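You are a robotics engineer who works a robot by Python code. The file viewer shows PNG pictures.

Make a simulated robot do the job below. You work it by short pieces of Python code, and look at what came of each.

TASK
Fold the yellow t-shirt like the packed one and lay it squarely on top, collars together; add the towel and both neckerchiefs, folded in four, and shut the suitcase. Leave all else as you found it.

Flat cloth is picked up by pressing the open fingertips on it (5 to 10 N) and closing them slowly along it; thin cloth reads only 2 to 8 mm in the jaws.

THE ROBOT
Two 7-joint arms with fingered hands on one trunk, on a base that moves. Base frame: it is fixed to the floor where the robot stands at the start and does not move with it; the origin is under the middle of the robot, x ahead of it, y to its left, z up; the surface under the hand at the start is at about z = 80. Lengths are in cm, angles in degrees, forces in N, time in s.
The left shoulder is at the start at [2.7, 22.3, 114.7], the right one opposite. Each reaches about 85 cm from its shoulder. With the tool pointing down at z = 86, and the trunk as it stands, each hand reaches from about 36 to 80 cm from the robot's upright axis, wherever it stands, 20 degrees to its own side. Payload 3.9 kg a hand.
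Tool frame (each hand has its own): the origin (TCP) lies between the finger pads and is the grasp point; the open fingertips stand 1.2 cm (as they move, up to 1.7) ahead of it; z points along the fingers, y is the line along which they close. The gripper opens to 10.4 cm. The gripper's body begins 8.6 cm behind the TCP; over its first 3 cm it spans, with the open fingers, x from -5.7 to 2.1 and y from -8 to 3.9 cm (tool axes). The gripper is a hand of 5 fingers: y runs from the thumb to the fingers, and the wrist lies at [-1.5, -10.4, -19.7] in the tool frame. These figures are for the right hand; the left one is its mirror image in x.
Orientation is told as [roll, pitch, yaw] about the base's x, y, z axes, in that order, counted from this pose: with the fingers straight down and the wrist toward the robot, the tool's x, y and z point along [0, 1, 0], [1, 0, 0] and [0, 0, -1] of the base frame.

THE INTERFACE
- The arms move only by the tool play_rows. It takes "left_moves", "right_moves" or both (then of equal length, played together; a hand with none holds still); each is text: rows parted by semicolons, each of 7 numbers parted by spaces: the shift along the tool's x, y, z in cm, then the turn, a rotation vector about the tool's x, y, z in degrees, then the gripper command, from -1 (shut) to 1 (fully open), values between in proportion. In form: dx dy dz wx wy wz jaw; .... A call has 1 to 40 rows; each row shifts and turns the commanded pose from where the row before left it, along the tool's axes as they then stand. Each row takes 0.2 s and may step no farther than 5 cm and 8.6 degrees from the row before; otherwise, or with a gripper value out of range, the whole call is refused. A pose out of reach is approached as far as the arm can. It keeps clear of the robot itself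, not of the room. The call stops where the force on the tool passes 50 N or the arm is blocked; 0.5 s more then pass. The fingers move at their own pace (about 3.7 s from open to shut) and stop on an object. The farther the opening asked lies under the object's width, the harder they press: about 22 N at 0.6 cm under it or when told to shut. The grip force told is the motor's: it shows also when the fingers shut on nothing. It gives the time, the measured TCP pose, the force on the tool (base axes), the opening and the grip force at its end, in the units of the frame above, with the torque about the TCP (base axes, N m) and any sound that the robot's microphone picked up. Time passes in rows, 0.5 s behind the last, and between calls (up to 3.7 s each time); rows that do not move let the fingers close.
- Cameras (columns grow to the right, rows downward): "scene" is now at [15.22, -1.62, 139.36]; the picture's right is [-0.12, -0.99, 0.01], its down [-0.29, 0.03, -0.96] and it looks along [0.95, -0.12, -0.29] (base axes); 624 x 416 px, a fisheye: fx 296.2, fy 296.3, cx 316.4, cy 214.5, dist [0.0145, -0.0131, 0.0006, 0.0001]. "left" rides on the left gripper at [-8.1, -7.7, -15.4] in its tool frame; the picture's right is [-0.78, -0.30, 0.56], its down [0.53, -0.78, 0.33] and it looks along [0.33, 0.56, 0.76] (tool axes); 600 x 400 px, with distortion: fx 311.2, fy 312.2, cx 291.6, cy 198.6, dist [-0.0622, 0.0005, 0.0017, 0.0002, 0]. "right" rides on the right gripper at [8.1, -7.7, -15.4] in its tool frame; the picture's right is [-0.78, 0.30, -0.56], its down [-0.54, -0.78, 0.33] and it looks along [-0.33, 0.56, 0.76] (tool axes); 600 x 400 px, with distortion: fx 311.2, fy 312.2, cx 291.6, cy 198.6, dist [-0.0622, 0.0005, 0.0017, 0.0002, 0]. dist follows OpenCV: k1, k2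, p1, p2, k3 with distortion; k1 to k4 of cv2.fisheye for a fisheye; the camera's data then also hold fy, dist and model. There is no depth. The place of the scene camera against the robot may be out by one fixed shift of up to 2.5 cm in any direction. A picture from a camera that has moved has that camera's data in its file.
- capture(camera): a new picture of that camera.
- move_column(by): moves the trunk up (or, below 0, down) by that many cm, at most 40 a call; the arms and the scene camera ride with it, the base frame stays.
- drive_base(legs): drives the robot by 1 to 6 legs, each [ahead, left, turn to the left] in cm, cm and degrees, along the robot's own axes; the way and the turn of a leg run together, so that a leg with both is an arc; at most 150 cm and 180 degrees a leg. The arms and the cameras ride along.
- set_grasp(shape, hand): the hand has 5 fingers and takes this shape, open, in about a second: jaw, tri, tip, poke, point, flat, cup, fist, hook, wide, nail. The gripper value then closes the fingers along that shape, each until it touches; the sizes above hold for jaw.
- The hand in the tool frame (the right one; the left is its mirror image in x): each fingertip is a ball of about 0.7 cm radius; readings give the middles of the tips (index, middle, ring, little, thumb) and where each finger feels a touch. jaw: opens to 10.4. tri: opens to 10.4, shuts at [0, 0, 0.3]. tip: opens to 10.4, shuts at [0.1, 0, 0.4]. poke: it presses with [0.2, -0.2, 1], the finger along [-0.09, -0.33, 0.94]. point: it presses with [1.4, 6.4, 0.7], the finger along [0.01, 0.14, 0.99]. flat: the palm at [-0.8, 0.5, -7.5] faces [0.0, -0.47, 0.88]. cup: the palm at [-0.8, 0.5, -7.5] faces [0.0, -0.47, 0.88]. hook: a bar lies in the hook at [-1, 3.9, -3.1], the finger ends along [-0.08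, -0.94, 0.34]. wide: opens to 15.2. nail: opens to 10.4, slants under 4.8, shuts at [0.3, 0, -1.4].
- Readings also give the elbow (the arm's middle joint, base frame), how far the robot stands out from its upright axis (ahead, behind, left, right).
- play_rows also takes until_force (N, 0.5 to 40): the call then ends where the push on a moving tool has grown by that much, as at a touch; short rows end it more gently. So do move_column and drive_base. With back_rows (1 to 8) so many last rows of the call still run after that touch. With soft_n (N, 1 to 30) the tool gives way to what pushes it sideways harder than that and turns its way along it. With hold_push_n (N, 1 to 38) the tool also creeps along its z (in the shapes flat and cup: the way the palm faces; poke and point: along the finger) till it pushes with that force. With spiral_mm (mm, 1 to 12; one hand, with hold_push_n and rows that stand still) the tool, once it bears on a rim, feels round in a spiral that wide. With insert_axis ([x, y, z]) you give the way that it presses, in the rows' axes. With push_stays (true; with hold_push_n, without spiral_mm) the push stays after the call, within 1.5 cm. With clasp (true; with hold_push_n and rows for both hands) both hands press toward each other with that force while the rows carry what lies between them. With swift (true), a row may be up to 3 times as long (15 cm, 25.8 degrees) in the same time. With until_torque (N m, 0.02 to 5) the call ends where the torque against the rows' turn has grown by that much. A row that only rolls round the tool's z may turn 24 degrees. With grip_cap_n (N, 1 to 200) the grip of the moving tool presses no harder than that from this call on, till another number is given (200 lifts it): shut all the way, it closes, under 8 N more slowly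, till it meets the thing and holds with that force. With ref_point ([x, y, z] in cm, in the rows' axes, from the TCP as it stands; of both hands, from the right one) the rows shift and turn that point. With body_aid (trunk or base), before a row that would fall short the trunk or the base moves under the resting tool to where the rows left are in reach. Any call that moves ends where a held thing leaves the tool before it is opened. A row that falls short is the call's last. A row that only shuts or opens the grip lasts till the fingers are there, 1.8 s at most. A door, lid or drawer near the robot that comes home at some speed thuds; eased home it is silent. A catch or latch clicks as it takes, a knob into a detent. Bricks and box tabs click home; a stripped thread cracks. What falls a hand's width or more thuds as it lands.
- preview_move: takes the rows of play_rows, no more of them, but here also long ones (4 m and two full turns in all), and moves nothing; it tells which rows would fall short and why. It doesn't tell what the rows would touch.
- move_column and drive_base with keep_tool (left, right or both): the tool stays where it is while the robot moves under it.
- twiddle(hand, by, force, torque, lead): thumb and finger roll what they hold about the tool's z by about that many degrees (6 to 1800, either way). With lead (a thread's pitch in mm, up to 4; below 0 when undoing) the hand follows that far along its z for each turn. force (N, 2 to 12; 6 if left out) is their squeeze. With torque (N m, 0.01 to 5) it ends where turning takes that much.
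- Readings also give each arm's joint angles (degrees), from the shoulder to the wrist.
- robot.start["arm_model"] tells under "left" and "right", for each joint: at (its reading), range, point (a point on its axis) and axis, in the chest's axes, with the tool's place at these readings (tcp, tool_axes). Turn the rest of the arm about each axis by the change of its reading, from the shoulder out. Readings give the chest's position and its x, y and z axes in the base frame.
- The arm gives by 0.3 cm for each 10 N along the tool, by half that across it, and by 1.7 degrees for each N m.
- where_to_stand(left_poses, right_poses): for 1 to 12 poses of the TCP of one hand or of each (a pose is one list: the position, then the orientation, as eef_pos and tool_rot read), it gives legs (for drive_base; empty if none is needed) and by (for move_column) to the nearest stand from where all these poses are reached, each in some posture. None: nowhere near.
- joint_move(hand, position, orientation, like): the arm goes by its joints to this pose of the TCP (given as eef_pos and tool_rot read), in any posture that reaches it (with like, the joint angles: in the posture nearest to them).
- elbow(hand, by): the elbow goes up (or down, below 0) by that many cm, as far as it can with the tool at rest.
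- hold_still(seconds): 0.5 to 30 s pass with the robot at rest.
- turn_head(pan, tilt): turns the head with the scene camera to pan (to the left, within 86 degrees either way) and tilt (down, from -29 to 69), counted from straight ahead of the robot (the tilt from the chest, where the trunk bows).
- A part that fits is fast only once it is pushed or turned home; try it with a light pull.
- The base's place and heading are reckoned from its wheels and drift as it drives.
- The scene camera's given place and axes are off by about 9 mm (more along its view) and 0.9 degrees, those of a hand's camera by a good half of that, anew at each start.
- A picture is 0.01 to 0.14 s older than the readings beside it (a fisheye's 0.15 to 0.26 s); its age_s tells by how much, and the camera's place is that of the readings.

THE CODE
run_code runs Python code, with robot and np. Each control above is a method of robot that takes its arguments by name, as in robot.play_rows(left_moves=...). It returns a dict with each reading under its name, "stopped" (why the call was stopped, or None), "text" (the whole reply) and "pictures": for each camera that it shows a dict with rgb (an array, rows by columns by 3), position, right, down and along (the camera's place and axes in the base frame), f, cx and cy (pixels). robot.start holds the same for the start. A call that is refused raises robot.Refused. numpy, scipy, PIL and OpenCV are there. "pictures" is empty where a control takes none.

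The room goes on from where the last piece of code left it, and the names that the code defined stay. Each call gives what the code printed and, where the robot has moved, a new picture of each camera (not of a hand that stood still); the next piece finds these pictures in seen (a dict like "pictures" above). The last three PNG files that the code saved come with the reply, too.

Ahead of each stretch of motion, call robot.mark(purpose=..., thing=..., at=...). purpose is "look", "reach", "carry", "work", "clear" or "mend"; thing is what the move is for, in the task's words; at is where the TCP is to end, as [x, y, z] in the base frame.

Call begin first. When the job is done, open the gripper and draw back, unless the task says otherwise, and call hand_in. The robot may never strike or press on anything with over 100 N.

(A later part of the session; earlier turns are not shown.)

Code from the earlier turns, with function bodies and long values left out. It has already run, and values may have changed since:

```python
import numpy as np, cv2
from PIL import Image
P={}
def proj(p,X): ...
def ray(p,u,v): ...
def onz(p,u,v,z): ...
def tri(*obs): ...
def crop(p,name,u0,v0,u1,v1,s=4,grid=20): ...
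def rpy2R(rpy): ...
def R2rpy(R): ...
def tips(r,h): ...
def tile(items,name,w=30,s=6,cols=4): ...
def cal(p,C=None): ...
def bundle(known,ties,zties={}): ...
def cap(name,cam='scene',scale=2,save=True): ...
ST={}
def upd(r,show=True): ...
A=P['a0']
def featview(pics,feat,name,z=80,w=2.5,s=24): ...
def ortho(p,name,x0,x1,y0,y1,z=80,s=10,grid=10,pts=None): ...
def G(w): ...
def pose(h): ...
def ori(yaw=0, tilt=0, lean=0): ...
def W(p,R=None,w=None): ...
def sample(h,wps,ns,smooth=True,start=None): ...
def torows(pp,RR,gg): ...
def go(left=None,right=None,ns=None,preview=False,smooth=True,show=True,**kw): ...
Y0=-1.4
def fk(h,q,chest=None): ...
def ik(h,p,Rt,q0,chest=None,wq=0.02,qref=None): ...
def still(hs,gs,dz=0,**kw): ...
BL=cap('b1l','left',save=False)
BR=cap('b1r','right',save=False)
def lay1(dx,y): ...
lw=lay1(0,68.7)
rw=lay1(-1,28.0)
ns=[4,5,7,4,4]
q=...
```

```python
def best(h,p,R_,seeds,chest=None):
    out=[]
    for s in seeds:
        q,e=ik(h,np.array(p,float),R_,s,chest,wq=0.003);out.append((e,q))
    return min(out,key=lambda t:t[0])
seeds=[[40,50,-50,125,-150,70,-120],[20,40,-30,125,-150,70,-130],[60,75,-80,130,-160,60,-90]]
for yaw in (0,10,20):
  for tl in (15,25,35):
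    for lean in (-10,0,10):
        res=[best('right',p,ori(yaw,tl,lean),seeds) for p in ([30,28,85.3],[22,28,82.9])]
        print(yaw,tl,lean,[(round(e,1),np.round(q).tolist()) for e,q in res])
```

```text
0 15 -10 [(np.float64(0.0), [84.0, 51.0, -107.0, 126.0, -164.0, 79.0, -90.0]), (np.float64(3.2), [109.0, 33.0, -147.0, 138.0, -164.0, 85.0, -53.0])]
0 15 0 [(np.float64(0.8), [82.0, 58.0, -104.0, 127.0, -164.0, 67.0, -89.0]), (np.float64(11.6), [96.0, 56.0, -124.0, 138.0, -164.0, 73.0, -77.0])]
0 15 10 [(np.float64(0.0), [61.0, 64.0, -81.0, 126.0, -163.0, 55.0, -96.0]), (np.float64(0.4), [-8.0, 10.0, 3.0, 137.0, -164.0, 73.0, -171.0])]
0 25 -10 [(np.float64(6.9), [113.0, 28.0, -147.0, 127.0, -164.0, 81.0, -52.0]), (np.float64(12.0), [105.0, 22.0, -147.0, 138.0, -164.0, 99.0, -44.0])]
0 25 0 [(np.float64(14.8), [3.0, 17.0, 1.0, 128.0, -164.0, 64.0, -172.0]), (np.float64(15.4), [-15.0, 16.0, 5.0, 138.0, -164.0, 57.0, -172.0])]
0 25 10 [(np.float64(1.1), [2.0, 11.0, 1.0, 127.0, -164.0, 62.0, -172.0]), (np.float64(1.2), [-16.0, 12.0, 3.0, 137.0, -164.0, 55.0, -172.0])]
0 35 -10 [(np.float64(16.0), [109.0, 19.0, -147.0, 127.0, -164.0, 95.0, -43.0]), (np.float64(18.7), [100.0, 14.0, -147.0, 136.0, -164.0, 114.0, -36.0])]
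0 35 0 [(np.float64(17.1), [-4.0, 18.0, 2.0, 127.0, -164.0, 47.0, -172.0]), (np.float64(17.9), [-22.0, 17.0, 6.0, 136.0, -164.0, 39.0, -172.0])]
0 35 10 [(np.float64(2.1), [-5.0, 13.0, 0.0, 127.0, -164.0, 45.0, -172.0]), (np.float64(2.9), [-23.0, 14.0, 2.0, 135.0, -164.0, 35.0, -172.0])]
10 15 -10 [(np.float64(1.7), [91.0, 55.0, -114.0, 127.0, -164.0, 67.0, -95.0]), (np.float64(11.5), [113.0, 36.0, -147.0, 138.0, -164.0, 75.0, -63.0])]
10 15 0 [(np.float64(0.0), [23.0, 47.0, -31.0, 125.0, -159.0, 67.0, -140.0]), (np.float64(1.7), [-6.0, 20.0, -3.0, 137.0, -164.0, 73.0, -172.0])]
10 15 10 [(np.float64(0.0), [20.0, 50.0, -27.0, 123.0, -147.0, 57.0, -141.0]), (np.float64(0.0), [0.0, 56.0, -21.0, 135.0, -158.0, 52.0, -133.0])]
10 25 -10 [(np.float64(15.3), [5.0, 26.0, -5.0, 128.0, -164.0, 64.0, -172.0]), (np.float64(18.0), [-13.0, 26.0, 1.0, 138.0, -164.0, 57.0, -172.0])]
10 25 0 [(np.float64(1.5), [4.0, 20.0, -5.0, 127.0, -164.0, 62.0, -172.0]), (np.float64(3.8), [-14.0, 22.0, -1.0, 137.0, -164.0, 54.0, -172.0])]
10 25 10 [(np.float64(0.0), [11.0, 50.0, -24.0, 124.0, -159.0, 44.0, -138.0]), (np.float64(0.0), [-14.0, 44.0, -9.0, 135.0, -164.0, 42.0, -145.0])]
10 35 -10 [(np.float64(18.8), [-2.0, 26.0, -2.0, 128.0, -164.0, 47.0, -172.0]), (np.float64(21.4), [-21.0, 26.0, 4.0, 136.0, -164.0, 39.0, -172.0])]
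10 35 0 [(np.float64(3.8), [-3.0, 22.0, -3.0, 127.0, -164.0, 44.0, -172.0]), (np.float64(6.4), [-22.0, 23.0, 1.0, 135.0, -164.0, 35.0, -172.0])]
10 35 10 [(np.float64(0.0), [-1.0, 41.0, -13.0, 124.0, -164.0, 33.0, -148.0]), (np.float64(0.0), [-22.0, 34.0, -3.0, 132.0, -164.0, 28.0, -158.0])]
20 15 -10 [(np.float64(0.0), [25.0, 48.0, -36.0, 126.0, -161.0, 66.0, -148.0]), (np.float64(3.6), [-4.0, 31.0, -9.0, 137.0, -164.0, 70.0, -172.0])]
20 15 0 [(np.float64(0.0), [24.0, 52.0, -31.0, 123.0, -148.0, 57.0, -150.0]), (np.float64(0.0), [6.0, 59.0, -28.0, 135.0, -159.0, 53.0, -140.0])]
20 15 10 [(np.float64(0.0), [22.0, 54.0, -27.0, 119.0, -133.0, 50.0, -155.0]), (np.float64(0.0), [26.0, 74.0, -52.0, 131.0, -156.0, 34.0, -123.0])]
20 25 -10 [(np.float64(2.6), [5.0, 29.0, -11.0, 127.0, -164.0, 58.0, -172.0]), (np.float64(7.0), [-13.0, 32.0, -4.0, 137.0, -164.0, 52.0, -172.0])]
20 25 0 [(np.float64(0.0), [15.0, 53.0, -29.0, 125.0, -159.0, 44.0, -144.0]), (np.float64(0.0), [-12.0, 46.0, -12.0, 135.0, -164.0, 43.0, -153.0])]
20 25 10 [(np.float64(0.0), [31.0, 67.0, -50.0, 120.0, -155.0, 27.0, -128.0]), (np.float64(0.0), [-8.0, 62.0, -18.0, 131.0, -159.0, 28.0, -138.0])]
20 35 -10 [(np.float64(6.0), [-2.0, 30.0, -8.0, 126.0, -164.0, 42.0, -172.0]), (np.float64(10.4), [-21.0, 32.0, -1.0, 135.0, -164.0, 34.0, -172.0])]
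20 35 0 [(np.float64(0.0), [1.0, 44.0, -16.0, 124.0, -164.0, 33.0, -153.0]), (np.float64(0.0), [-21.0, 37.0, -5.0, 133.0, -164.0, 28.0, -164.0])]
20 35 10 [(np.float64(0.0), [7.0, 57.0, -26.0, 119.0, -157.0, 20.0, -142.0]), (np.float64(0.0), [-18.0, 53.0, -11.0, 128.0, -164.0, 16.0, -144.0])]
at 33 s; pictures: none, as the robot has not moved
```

```python
cp=np.array(ST['chest position']);CA=np.array(ST['chest axes']).T
seedsL=[[80,55,-100,120,30,-60,80],[40,40,-50,120,10,-60,40]]
for dx,dy in ((0,8),(0,12),(-4,12),(0,16)):
  ch=(cp+[dx,dy,0],CA)
  for yaw,tl in ((0,30),(4,30)):
    res=[best('right',p,ori(yaw,tl),seeds,ch) for p in ([36,28,92],[30,28,85.3],[22,28,82.9])]
    print(dx,dy,yaw,tl,[(round(float(e),1),np.round(q).astype(int).tolist()) for e,q in res], np.round(fk('right',res[-1][1],ch)[2][3]))
  res=[best('left',p,ori(0,30),seedsL,ch) for p in ([31,68.7,85.3],[23,68.7,82.9])]
  print('   L',[(round(float(e),1),np.round(q).astype(int).tolist()) for e,q in res])
  print('   now',best('right',ST['right_eef_pos'],pose('right')[1],[ST['right_joint angles']],ch))
```

```text
0 8 0 30 [(0.6, [15, 27, -1, 122, -164, 64, -163]), (2.2, [-3, 20, 6, 126, -164, 53, -172]), (2.1, [-22, 19, 11, 135, -164, 44, -172])] [-26.  23.  86.]
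0 8 4 30 [(0.0, [20, 53, -20, 121, -162, 52, -138]), (0.0, [-4, 32, 0, 126, -164, 48, -161]), (0.0, [-23, 26, 9, 135, -164, 41, -167])] [-26.  19.  88.]
   L [(0.0, [24, 32, -49, 125, -18, -74, 60]), (0.0, [12, 36, -53, 134, -31, -76, 64])]
   now (np.float64(0.00012572165718697503), array([  67.78,   42.77,  -42.16,   89.73, -133.39,   82.62, -149.4 ]))
0 12 0 30 [(0.0, [17, 56, -16, 119, -161, 51, -136]), (0.0, [-6, 36, 4, 124, -164, 46, -156]), (0.0, [-25, 30, 13, 133, -164, 39, -161])] [-26.  22.  89.]
0 12 4 30 [(0.0, [16, 58, -16, 118, -156, 46, -139]), (0.0, [-7, 49, -2, 123, -164, 39, -145]), (0.0, [-28, 40, 11, 131, -164, 33, -154])] [-26.  17.  92.]
   L [(0.0, [27, 26, -53, 122, -22, -77, 59]), (0.0, [15, 28, -58, 131, -34, -80, 63])]
   now (np.float64(0.00019604862062794958), array([  66.87,   46.34,  -40.2 ,   87.42, -130.44,   80.2 , -154.21]))
-4 12 0 30 [(0.0, [26, 52, -21, 111, -160, 50, -140]), (0.0, [3, 37, -2, 117, -164, 46, -155]), (0.0, [-16, 31, 9, 127, -164, 41, -162])] [-26.  21.  88.]
-4 12 4 30 [(0.0, [26, 54, -22, 110, -154, 45, -144]), (0.0, [4, 51, -11, 116, -164, 39, -142]), (0.0, [-18, 42, 6, 126, -164, 36, -152])] [-26.  16.  92.]
   L [(0.0, [31, 24, -51, 115, -18, -74, 59]), (0.0, [20, 27, -55, 125, -29, -77, 62])]
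   now (np.float64(0.0003211282019751507), array([  71.2 ,   40.58,  -41.81,   75.75, -131.95,   77.34, -159.13]))
0 16 0 30 [(0.0, [12, 61, -11, 116, -156, 44, -138]), (0.0, [-11, 52, 3, 121, -164, 37, -142]), (0.0, [-31, 42, 16, 129, -164, 31, -150])] [-26.  20.  94.]
0 16 4 30 [(0.0, [12, 64, -12, 114, -150, 38, -141]), (0.0, [-12, 57, 2, 119, -160, 32, -142]), (0.0, [-34, 47, 17, 127, -160, 26, -151])] [-26.  18.  96.]
   L [(0.0, [29, 19, -57, 118, -25, -80, 60]), (0.0, [18, 21, -62, 127, -37, -84, 62])]
   now (np.float64(0.0002737418777224718), array([  66.18,   49.33,  -38.31,   84.14, -127.51,   77.91, -159.56]))
at 33 s; pictures: none, as the robot has not moved
```

```python
robot.mark(purpose="work", thing="yellow t-shirt", at=[22,28,82.9])
upd(robot.drive_base(legs=[[0,15,0]],keep_tool='both'))
def lay1(dx,y,yaw):
    return [W([42.5+dx,y,96],ori(Y0,10)),W([37+dx,y,92],ori(yaw/2,19)),W([31+dx,y,85.3],ori(yaw,28)),W([27+dx,y,83.3],ori(yaw,30)),W([23+dx,y,82.8],ori(yaw,30))]
lw=lay1(0,68.7,Y0);rw=lay1(-1,28.0,3)
go(lw,rw,ns,preview=True)
```

```text
t 36.4 stopped: None | base [-17.15, 63.51, -0.5] trunk [-26.3, 12.8]
  left [45.08, 68.19, 100.0] [0.1, -4.6, -1.7] F [-0.1, -0.6, 0.1] w 0.66 g 22.3 elb [16.6, 95.7, 119.1] q [102.0, 21.2, -94.8, 82.6, 60.3, -69.8, 66.8]
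  right [44.08, 27.43, 99.73] [0.3, -4.3, -1.4] F [0.1, 1.1, -0.2] w 0.35 g 21.5 elb [6.0, 17.2, 105.89] q [66.8, 49.1, -39.5, 85.4, -127.9, 78.3, -157.6]
every row is in reach
left fingertips at the last pose, as now bent (base frame): [[24.2, 68.1, 83.0], [24.2, 69.9, 83.0], [23.6, 71.6, 83.0], [23.2, 73.1, 84.2], [22.8, 68.6, 82.5]]
right fingertips at the last pose, as now bent (base frame): [[23.0, 28.8, 82.9], [23.2, 26.9, 83.0], [22.6, 25.3, 82.9], [22.2, 23.8, 84.2], [21.8, 28.0, 82.5]]
at 37 s; pictures: scene
```

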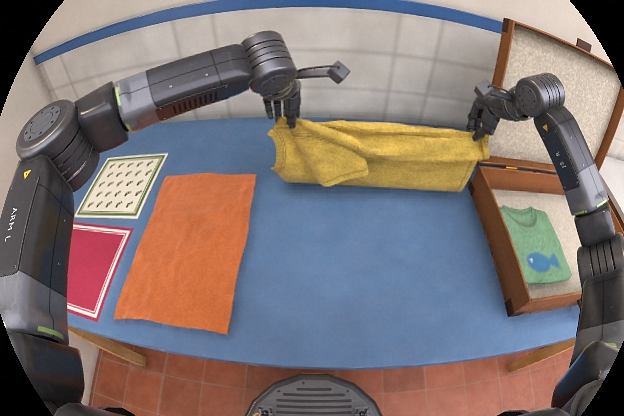

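```python
p=cap('b2',save=False)
a=ortho(cal(A),None,3,55,10,35,s=16,grid=0);b=ortho(cal(p),None,3,55,10,35,s=16,grid=0)
a2=ortho(cal(A),None,3,55,72,97,s=16,grid=0);b2=ortho(cal(p),None,3,55,72,97,s=16,grid=0)
im=np.hstack([a,b,a2,b2])
for k in range(4):
    for y in range(0,25,5): im[:,k*400+y*16]=255
for x in range(0,52,5): im[x*16]=255
Image.fromarray(im).save('t1.png')
```

```text
at 37 s; pictures: t1.png
```

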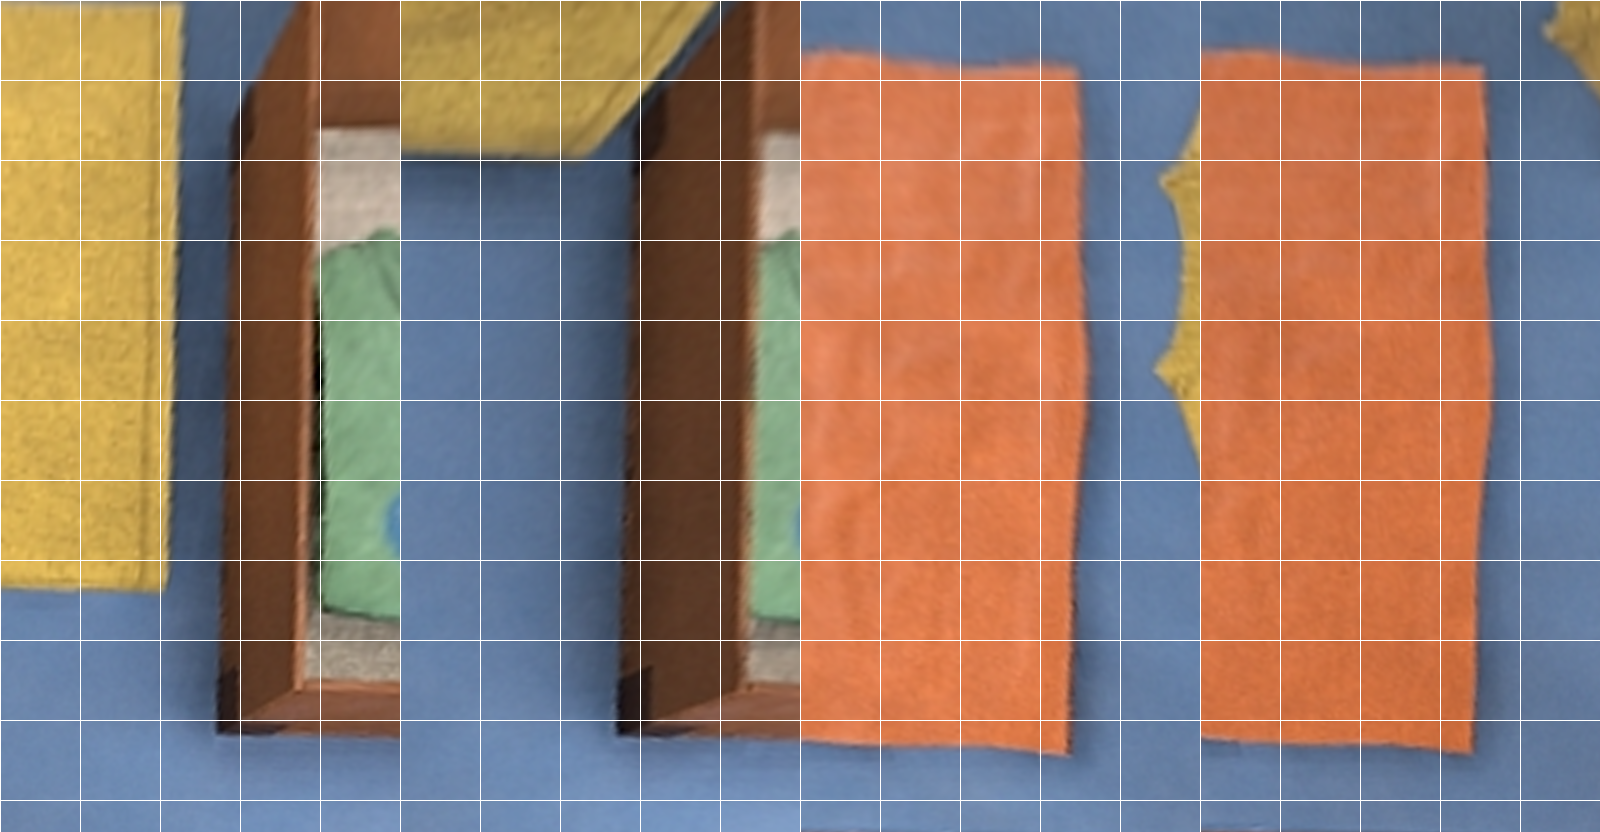

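```python
lw=lay1(0,69.4,Y0);rw=lay1(-1,28.8,3)
go(lw,rw,ns)
p=cap('b3')
```

```text
t 42.4 stopped: None | base [-17.15, 63.51, -0.5] trunk [-26.3, 12.8]
  left [22.98, 69.53, 82.71] [0.0, -30.3, -1.3] F [0.0, -0.9, 0.2] w 0.66 g 21.9 elb [13.8, 98.7, 103.8] q [74.4, 26.4, -118.9, 129.1, -9.8, -102.8, 113.3]
  right [22.04, 28.83, 82.8] [0.2, -30.0, 3.0] F [0.1, 0.2, 0.9] w 0.33 g 21.7 elb [-25.9, 18.3, 94.0] q [-29.9, 43.7, 13.2, 129.5, -164.0, 30.7, -149.8]
  > left joints allow a turn about the tool's z of: [100.0, -20.0]
  > right joints allow a turn about the tool's z of: [20.0, -40.0]
at 42 s; pictures: scene, right, left, b3.png
```

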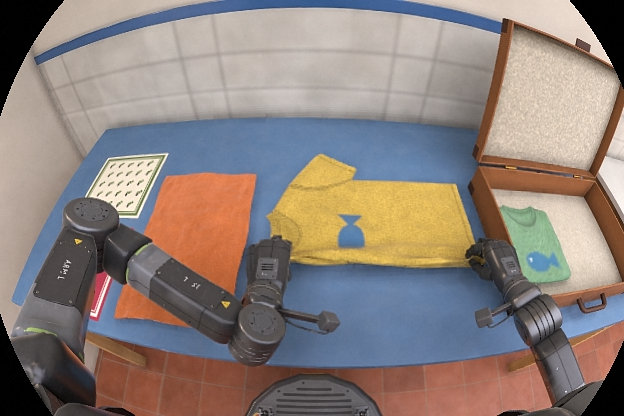

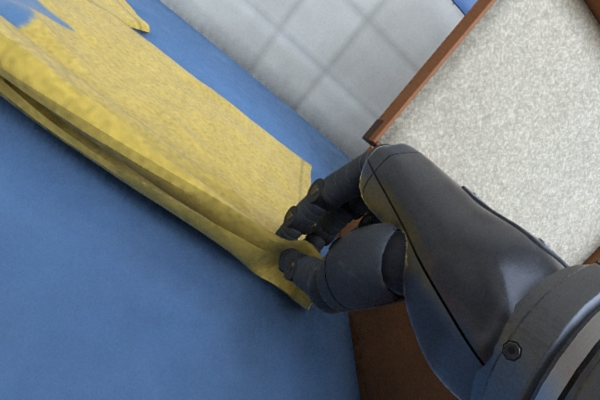

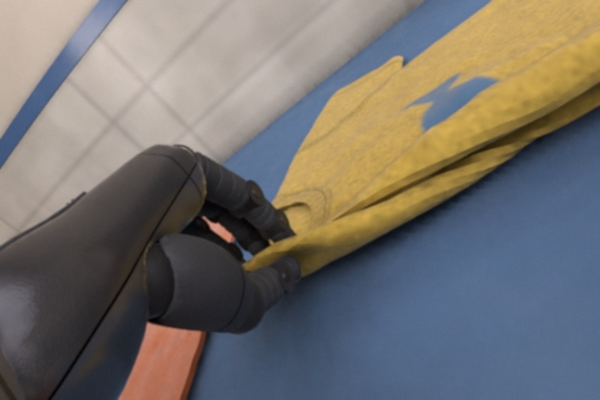

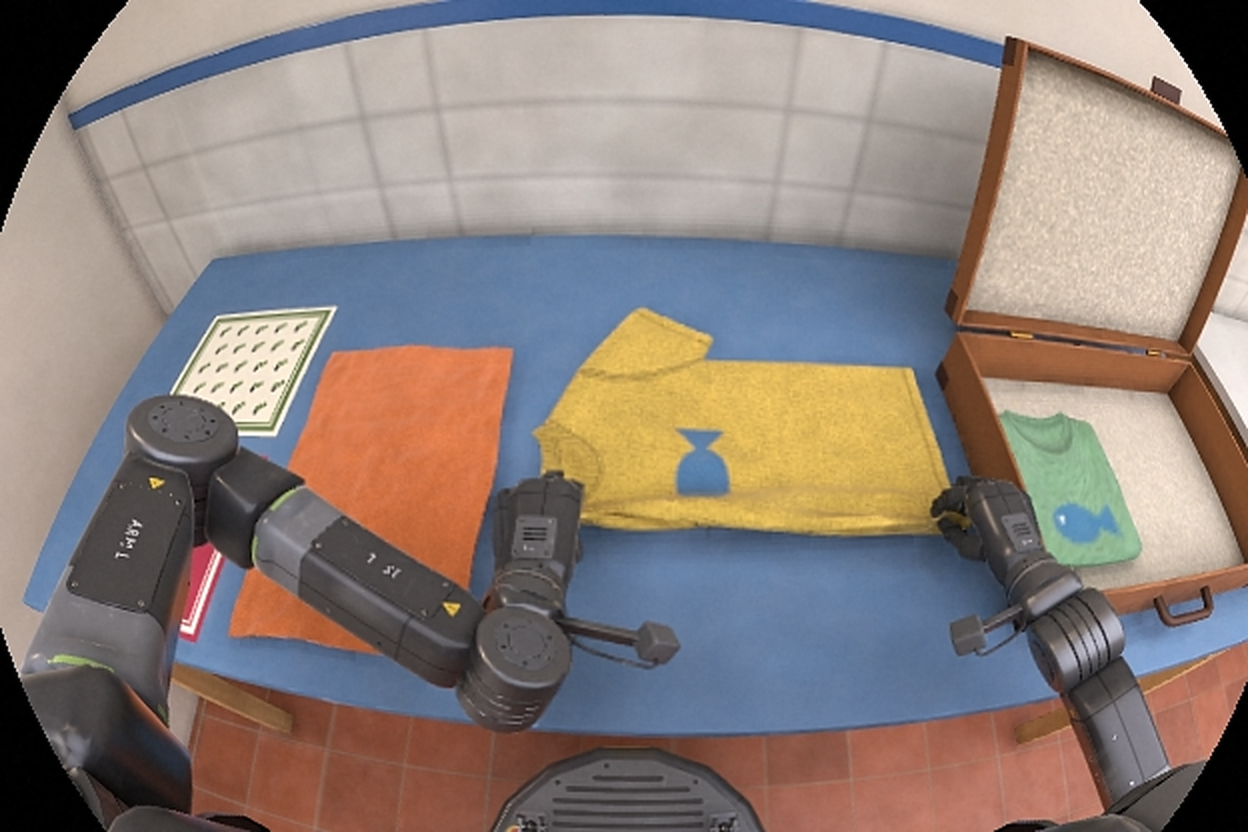

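```python
BL=cap('b3l','left',save=False);BR=cap('b3r','right',save=False)
ortho(cal(p),'o1',10,65,18,80,z=80.4,s=20,grid=5)
crop(BR,'c1',0,20,380,340,s=3,grid=0)
crop(BL,'c2',220,0,600,320,s=3,grid=0)
print(onz(cal(BR),308,307,80.3),onz(cal(BR),250,268,80.3),onz(cal(BR),100,172,80.3),onz(cal(BR),0,97,80.3))
print(onz(cal(BL),305,277,80.3),onz(cal(BL),450,200,80.3),onz(cal(BL),598,110,80.3))
```

```text
[21.88 25.27 80.3 ] [22.22 30.17 80.3 ] [22.41 40.65 80.3 ] [23.13 47.31 80.3 ]
[24.42 69.79 80.3 ] [23.65 60.01 80.3 ] [23.54 51.95 80.3 ]
at 42 s; pictures: o1.png, c1.png, c2.png
```

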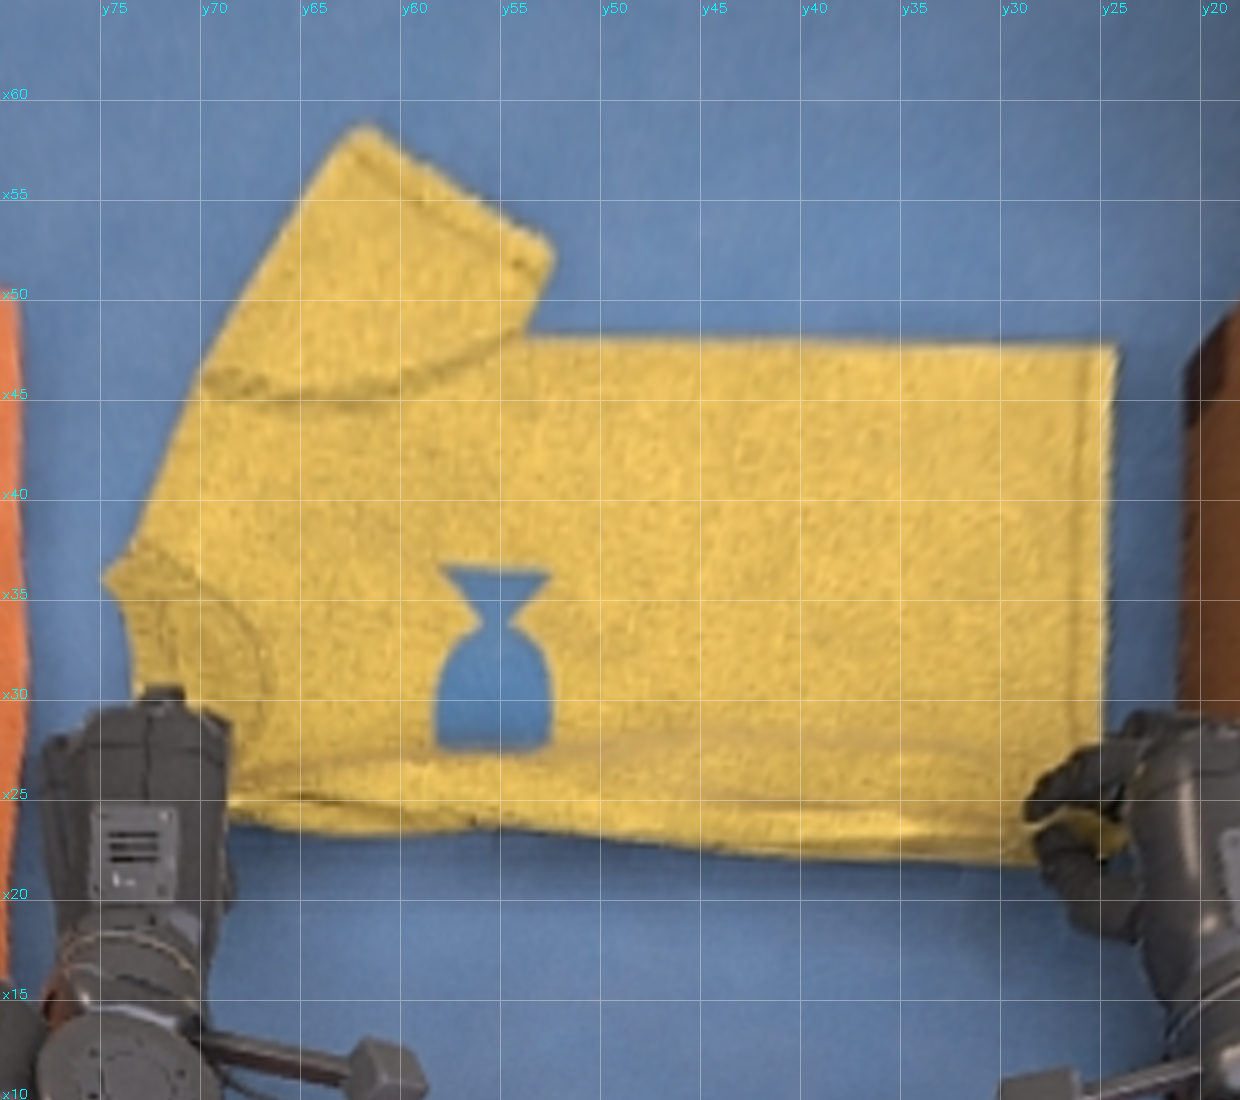

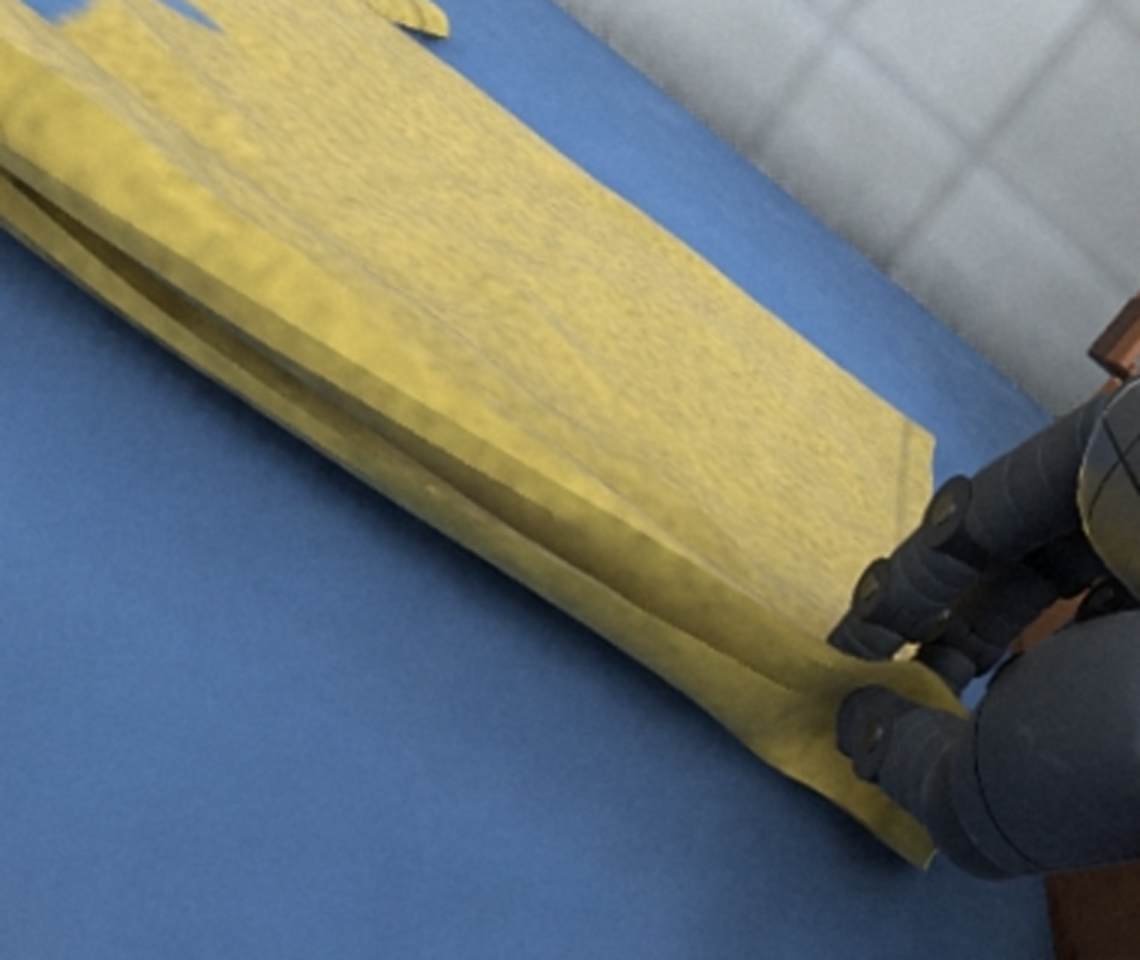

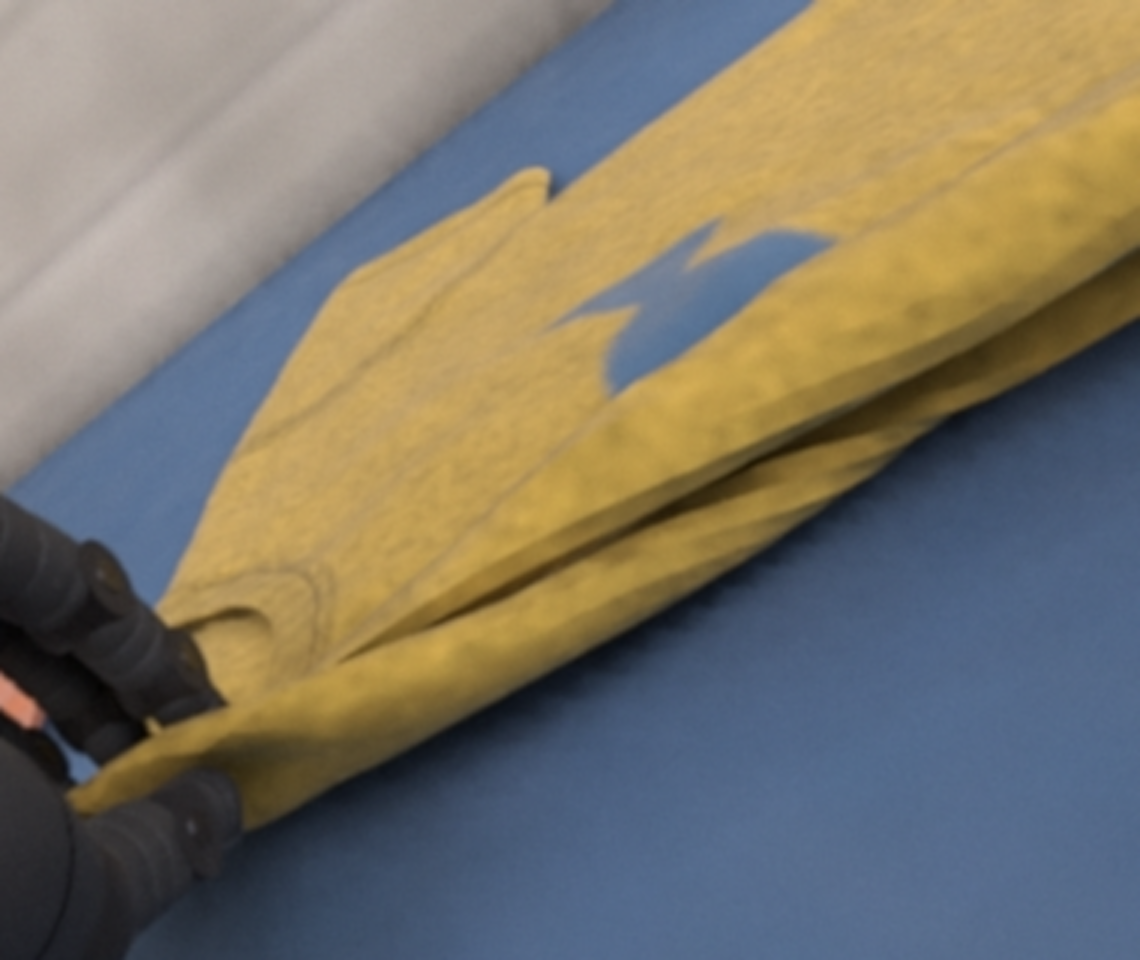

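```python
def rel1(dx,y,yaw):
    return [W([22+dx,y,82.3],ori(yaw,28)),W([21.7+dx,y,82.3],ori(yaw,27),2.2),W([17.2+dx,y,82.3],ori(yaw,20),2.4),W([16+dx,y+0.5,90],ori(yaw,14),5)]
lw=rel1(0,69.2,Y0);rw=rel1(-1,28.9,3)
ns=[2,4,5,5]
go(lw,rw,ns,preview=True)
```

```text
left hand would fall short: row 16 (row 16: joint 4 at its end (1 is at the shoulder); short by 2.1 cm and 1.0 degrees; the last pose is in reach with the trunk moved by 5.0 cm; with body_aid the robot looks for a place from which the rows are in reach)
right hand would fall short: row 15, 16 (row 15: joint 4 at its end (1 is at the shoulder); short by 1.1 cm and 1.0 degrees; the last pose is in reach with the trunk moved by 5.0 cm; with body_aid the robot looks for a place from which the rows are in reach)
left fingertips at the last pose, as now bent (base frame): [[17.3, 69.0, 89.9], [17.2, 70.8, 89.9], [16.7, 72.5, 90.1], [16.6, 74.0, 91.4], [15.7, 69.5, 89.9]]
right fingertips at the last pose, as now bent (base frame): [[16.0, 30.2, 89.8], [16.1, 28.3, 89.8], [15.6, 26.7, 90.0], [15.5, 25.2, 91.3], [14.7, 29.5, 89.8]]
at 42 s; pictures: scene
```

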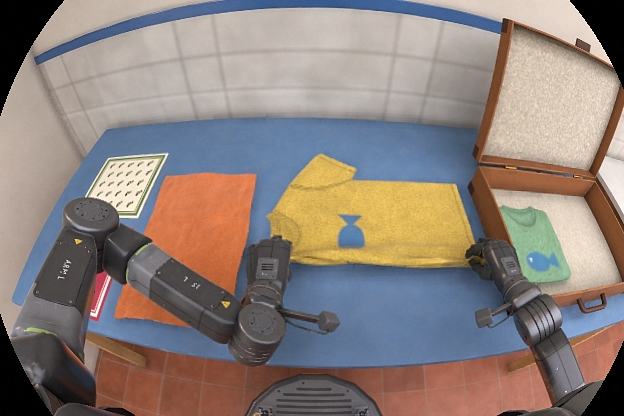

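```python
def rel1(dx,y,yaw):
    return [W([22+dx,y,82.3],ori(yaw,28)),W([21.7+dx,y,82.3],ori(yaw,27),2.2),W([17.4+dx,y,82.3],ori(yaw,20),2.4),W([17.6+dx,y+0.3,85.5],ori(yaw,15),3),W([23+dx,y+0.5,91],ori(yaw,8),5)]
lw=rel1(0,69.2,Y0);rw=rel1(-1,28.9,3)
ns=[2,4,5,3,4]
r=go(lw,rw,ns,preview=True)
if 'fall short' not in r['text']:
    robot.mark(purpose="clear", thing="yellow t-shirt", at=[22,29.4,91])
    go(lw,rw,ns)
    p=cap('b4');ortho(cal(p),'o1',10,65,18,80,z=80.4,s=20,grid=5)
```

```text
every row is in reach
left fingertips at the last pose, as now bent (base frame): [[24.2, 69.0, 90.8], [24.2, 70.8, 90.8], [23.7, 72.5, 91.0], [23.7, 74.0, 92.3], [22.7, 69.5, 90.9]]
right fingertips at the last pose, as now bent (base frame): [[23.0, 30.2, 90.8], [23.1, 28.3, 90.8], [22.6, 26.7, 91.0], [22.6, 25.2, 92.3], [21.7, 29.5, 90.9]]
t 46.6 stopped: None | base [-17.15, 63.51, -0.5] trunk [-26.3, 12.8]
  left [23.03, 69.73, 91.04] [0.2, -7.7, -1.5] F [0.0, 0.1, 0.1] w 4.88 g 0.1 elb [14.1, 101.6, 110.6] q [85.8, 32.5, -94.5, 133.2, 35.2, -95.8, 98.2]
  right [22.04, 29.43, 91.03] [-0.1, -8.1, 2.6] F [0.0, 0.0, 0.2] w 4.77 g 0.1 elb [-15.0, 9.0, 108.5] q [-17.5, 79.0, 14.0, 135.2, -133.9, 58.4, -132.8]
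  > left joints allow a turn about the tool's z of: [260.0, -70.0]
  > right joints allow a turn about the tool's z of: [60.0, -20.0]
at 47 s; pictures: scene, right, left, b4.png, o1.png
```

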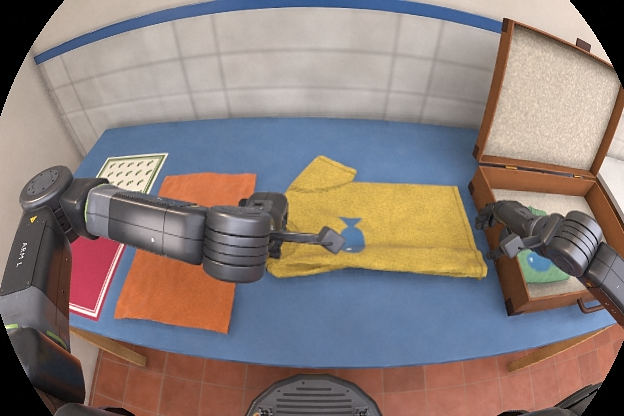

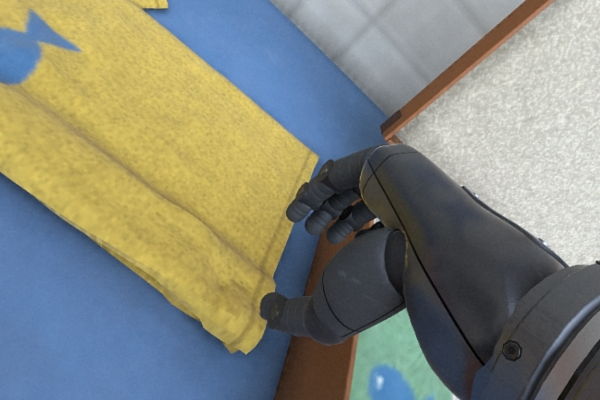

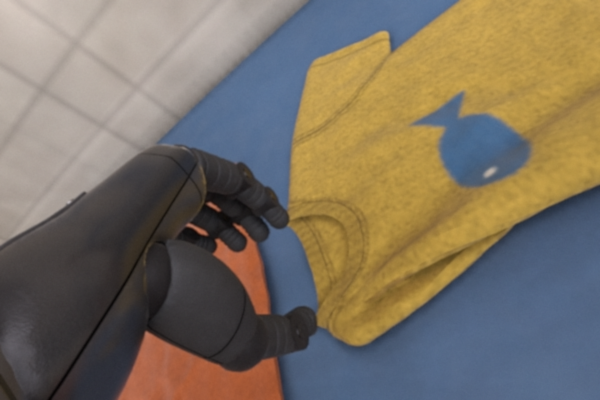

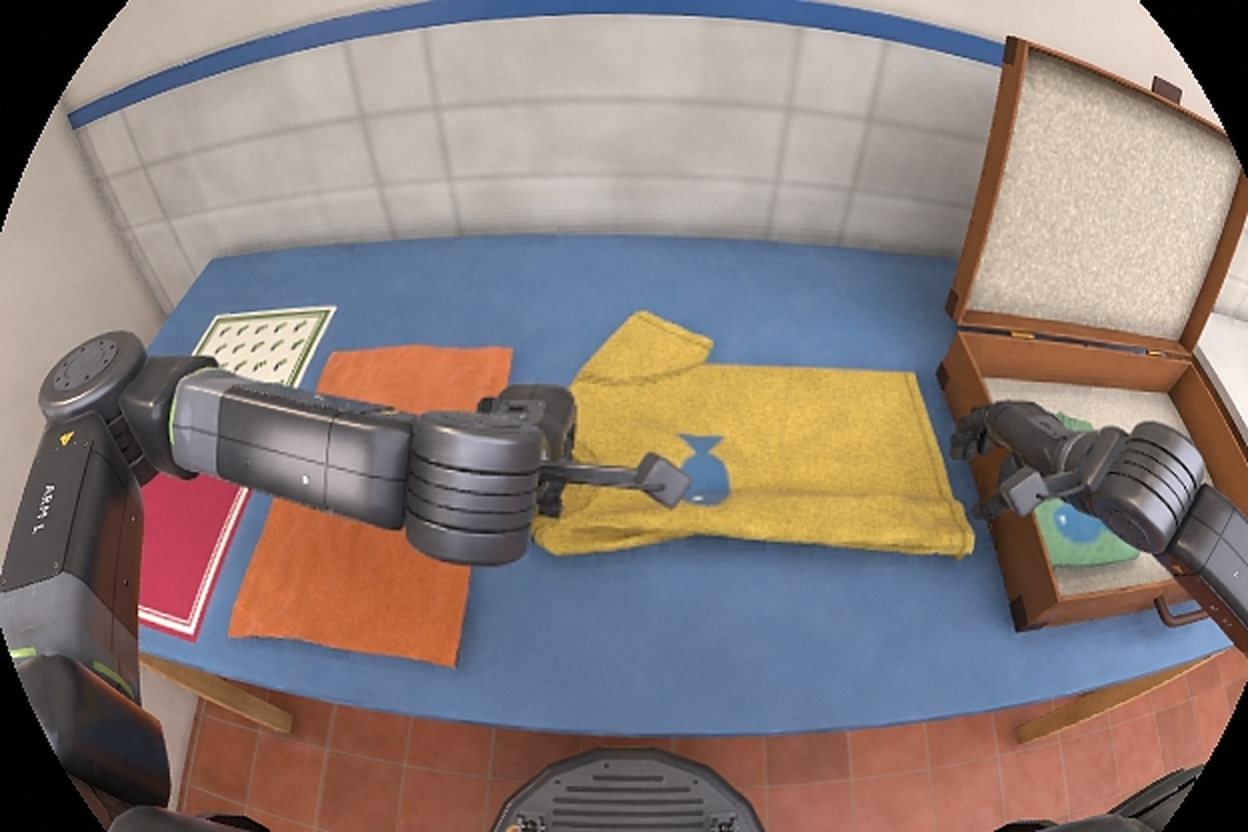

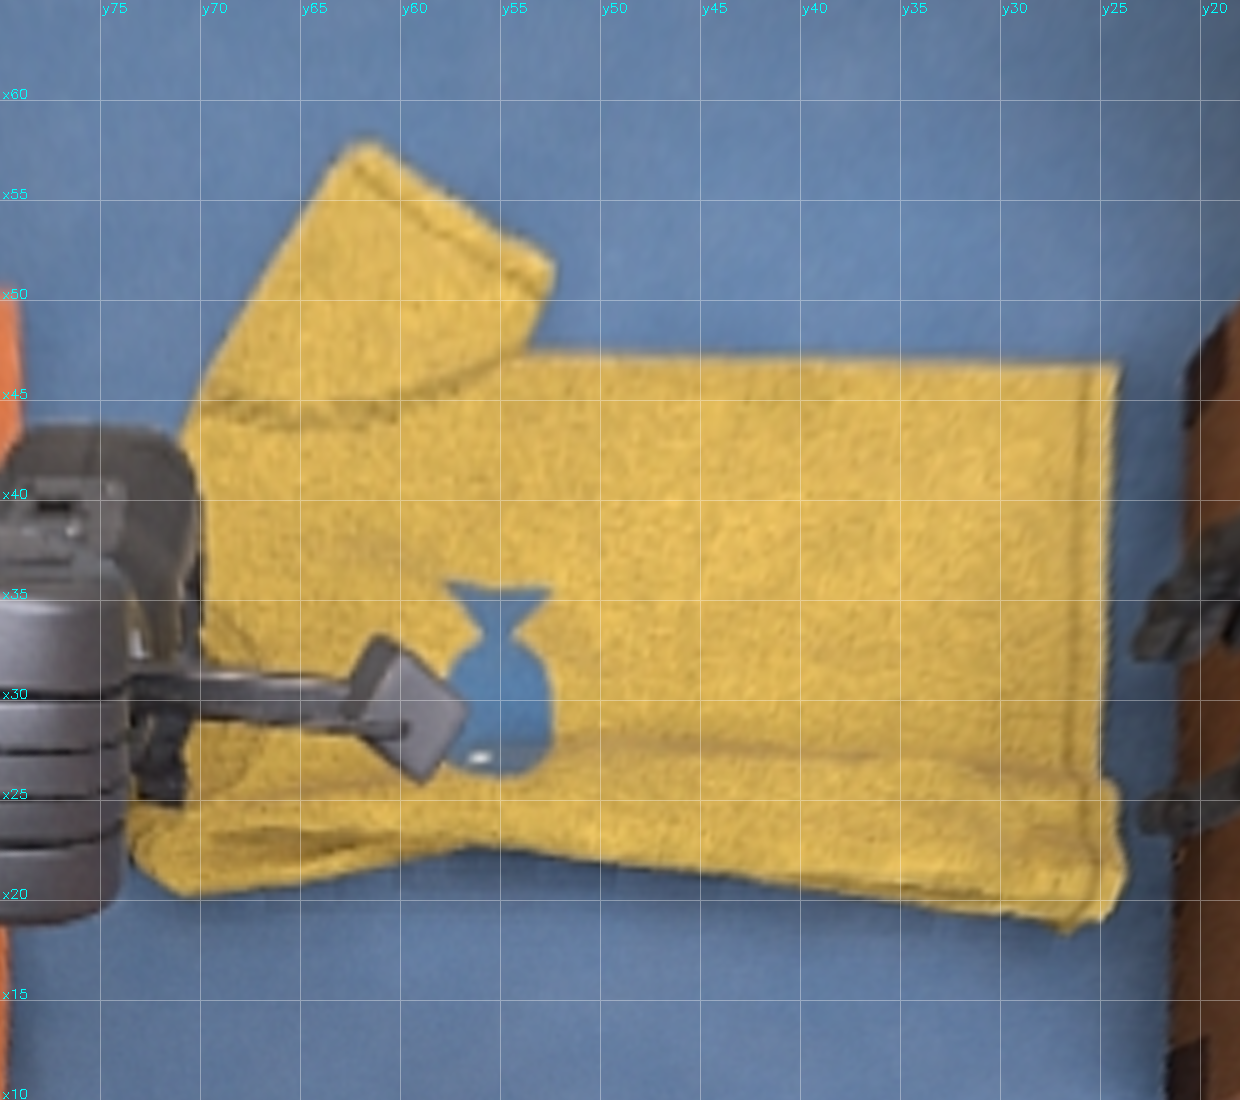

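```python
BL=cap('b4l','left',save=False);BR=cap('b4r','right',save=False)
e=proj(cal(p),[27.1,56,80.4])[0]
print('eye',tri((cal(p),*e),(cal(BL),490,173)))
e=proj(cal(p),[35.9,57.8,80.4])[0]
print('tail',tri((cal(p),*e),(cal(BL),412,126)))
ims=[]
for z in (80.4,82):
    ims.append(np.vstack([ortho(cal(q),None,15,33,20,78,z=z,s=13,grid=0) for q in (p,BL,BR)]))
im=np.hstack(ims)
for k in range(3):
    for x in (20,25,30): im[k*234+(33-x)*13,::3]=255
Image.fromarray(im).save('t1.png')
crop(BR,'c1',0,60,330,380,s=3,grid=0)
crop(BL,'c2',270,60,600,380,s=3,grid=0)
```

```text
eye (array([26.85, 56.07, 80.9 ]), [array([-0. , -0.2]), array([0.4, 0.5])])
tail (array([35.84, 57.88, 80.49]), [array([-0.3, -0. ]), array([ 0.7, -0.4])])
at 47 s; pictures: t1.png, c1.png, c2.png
```

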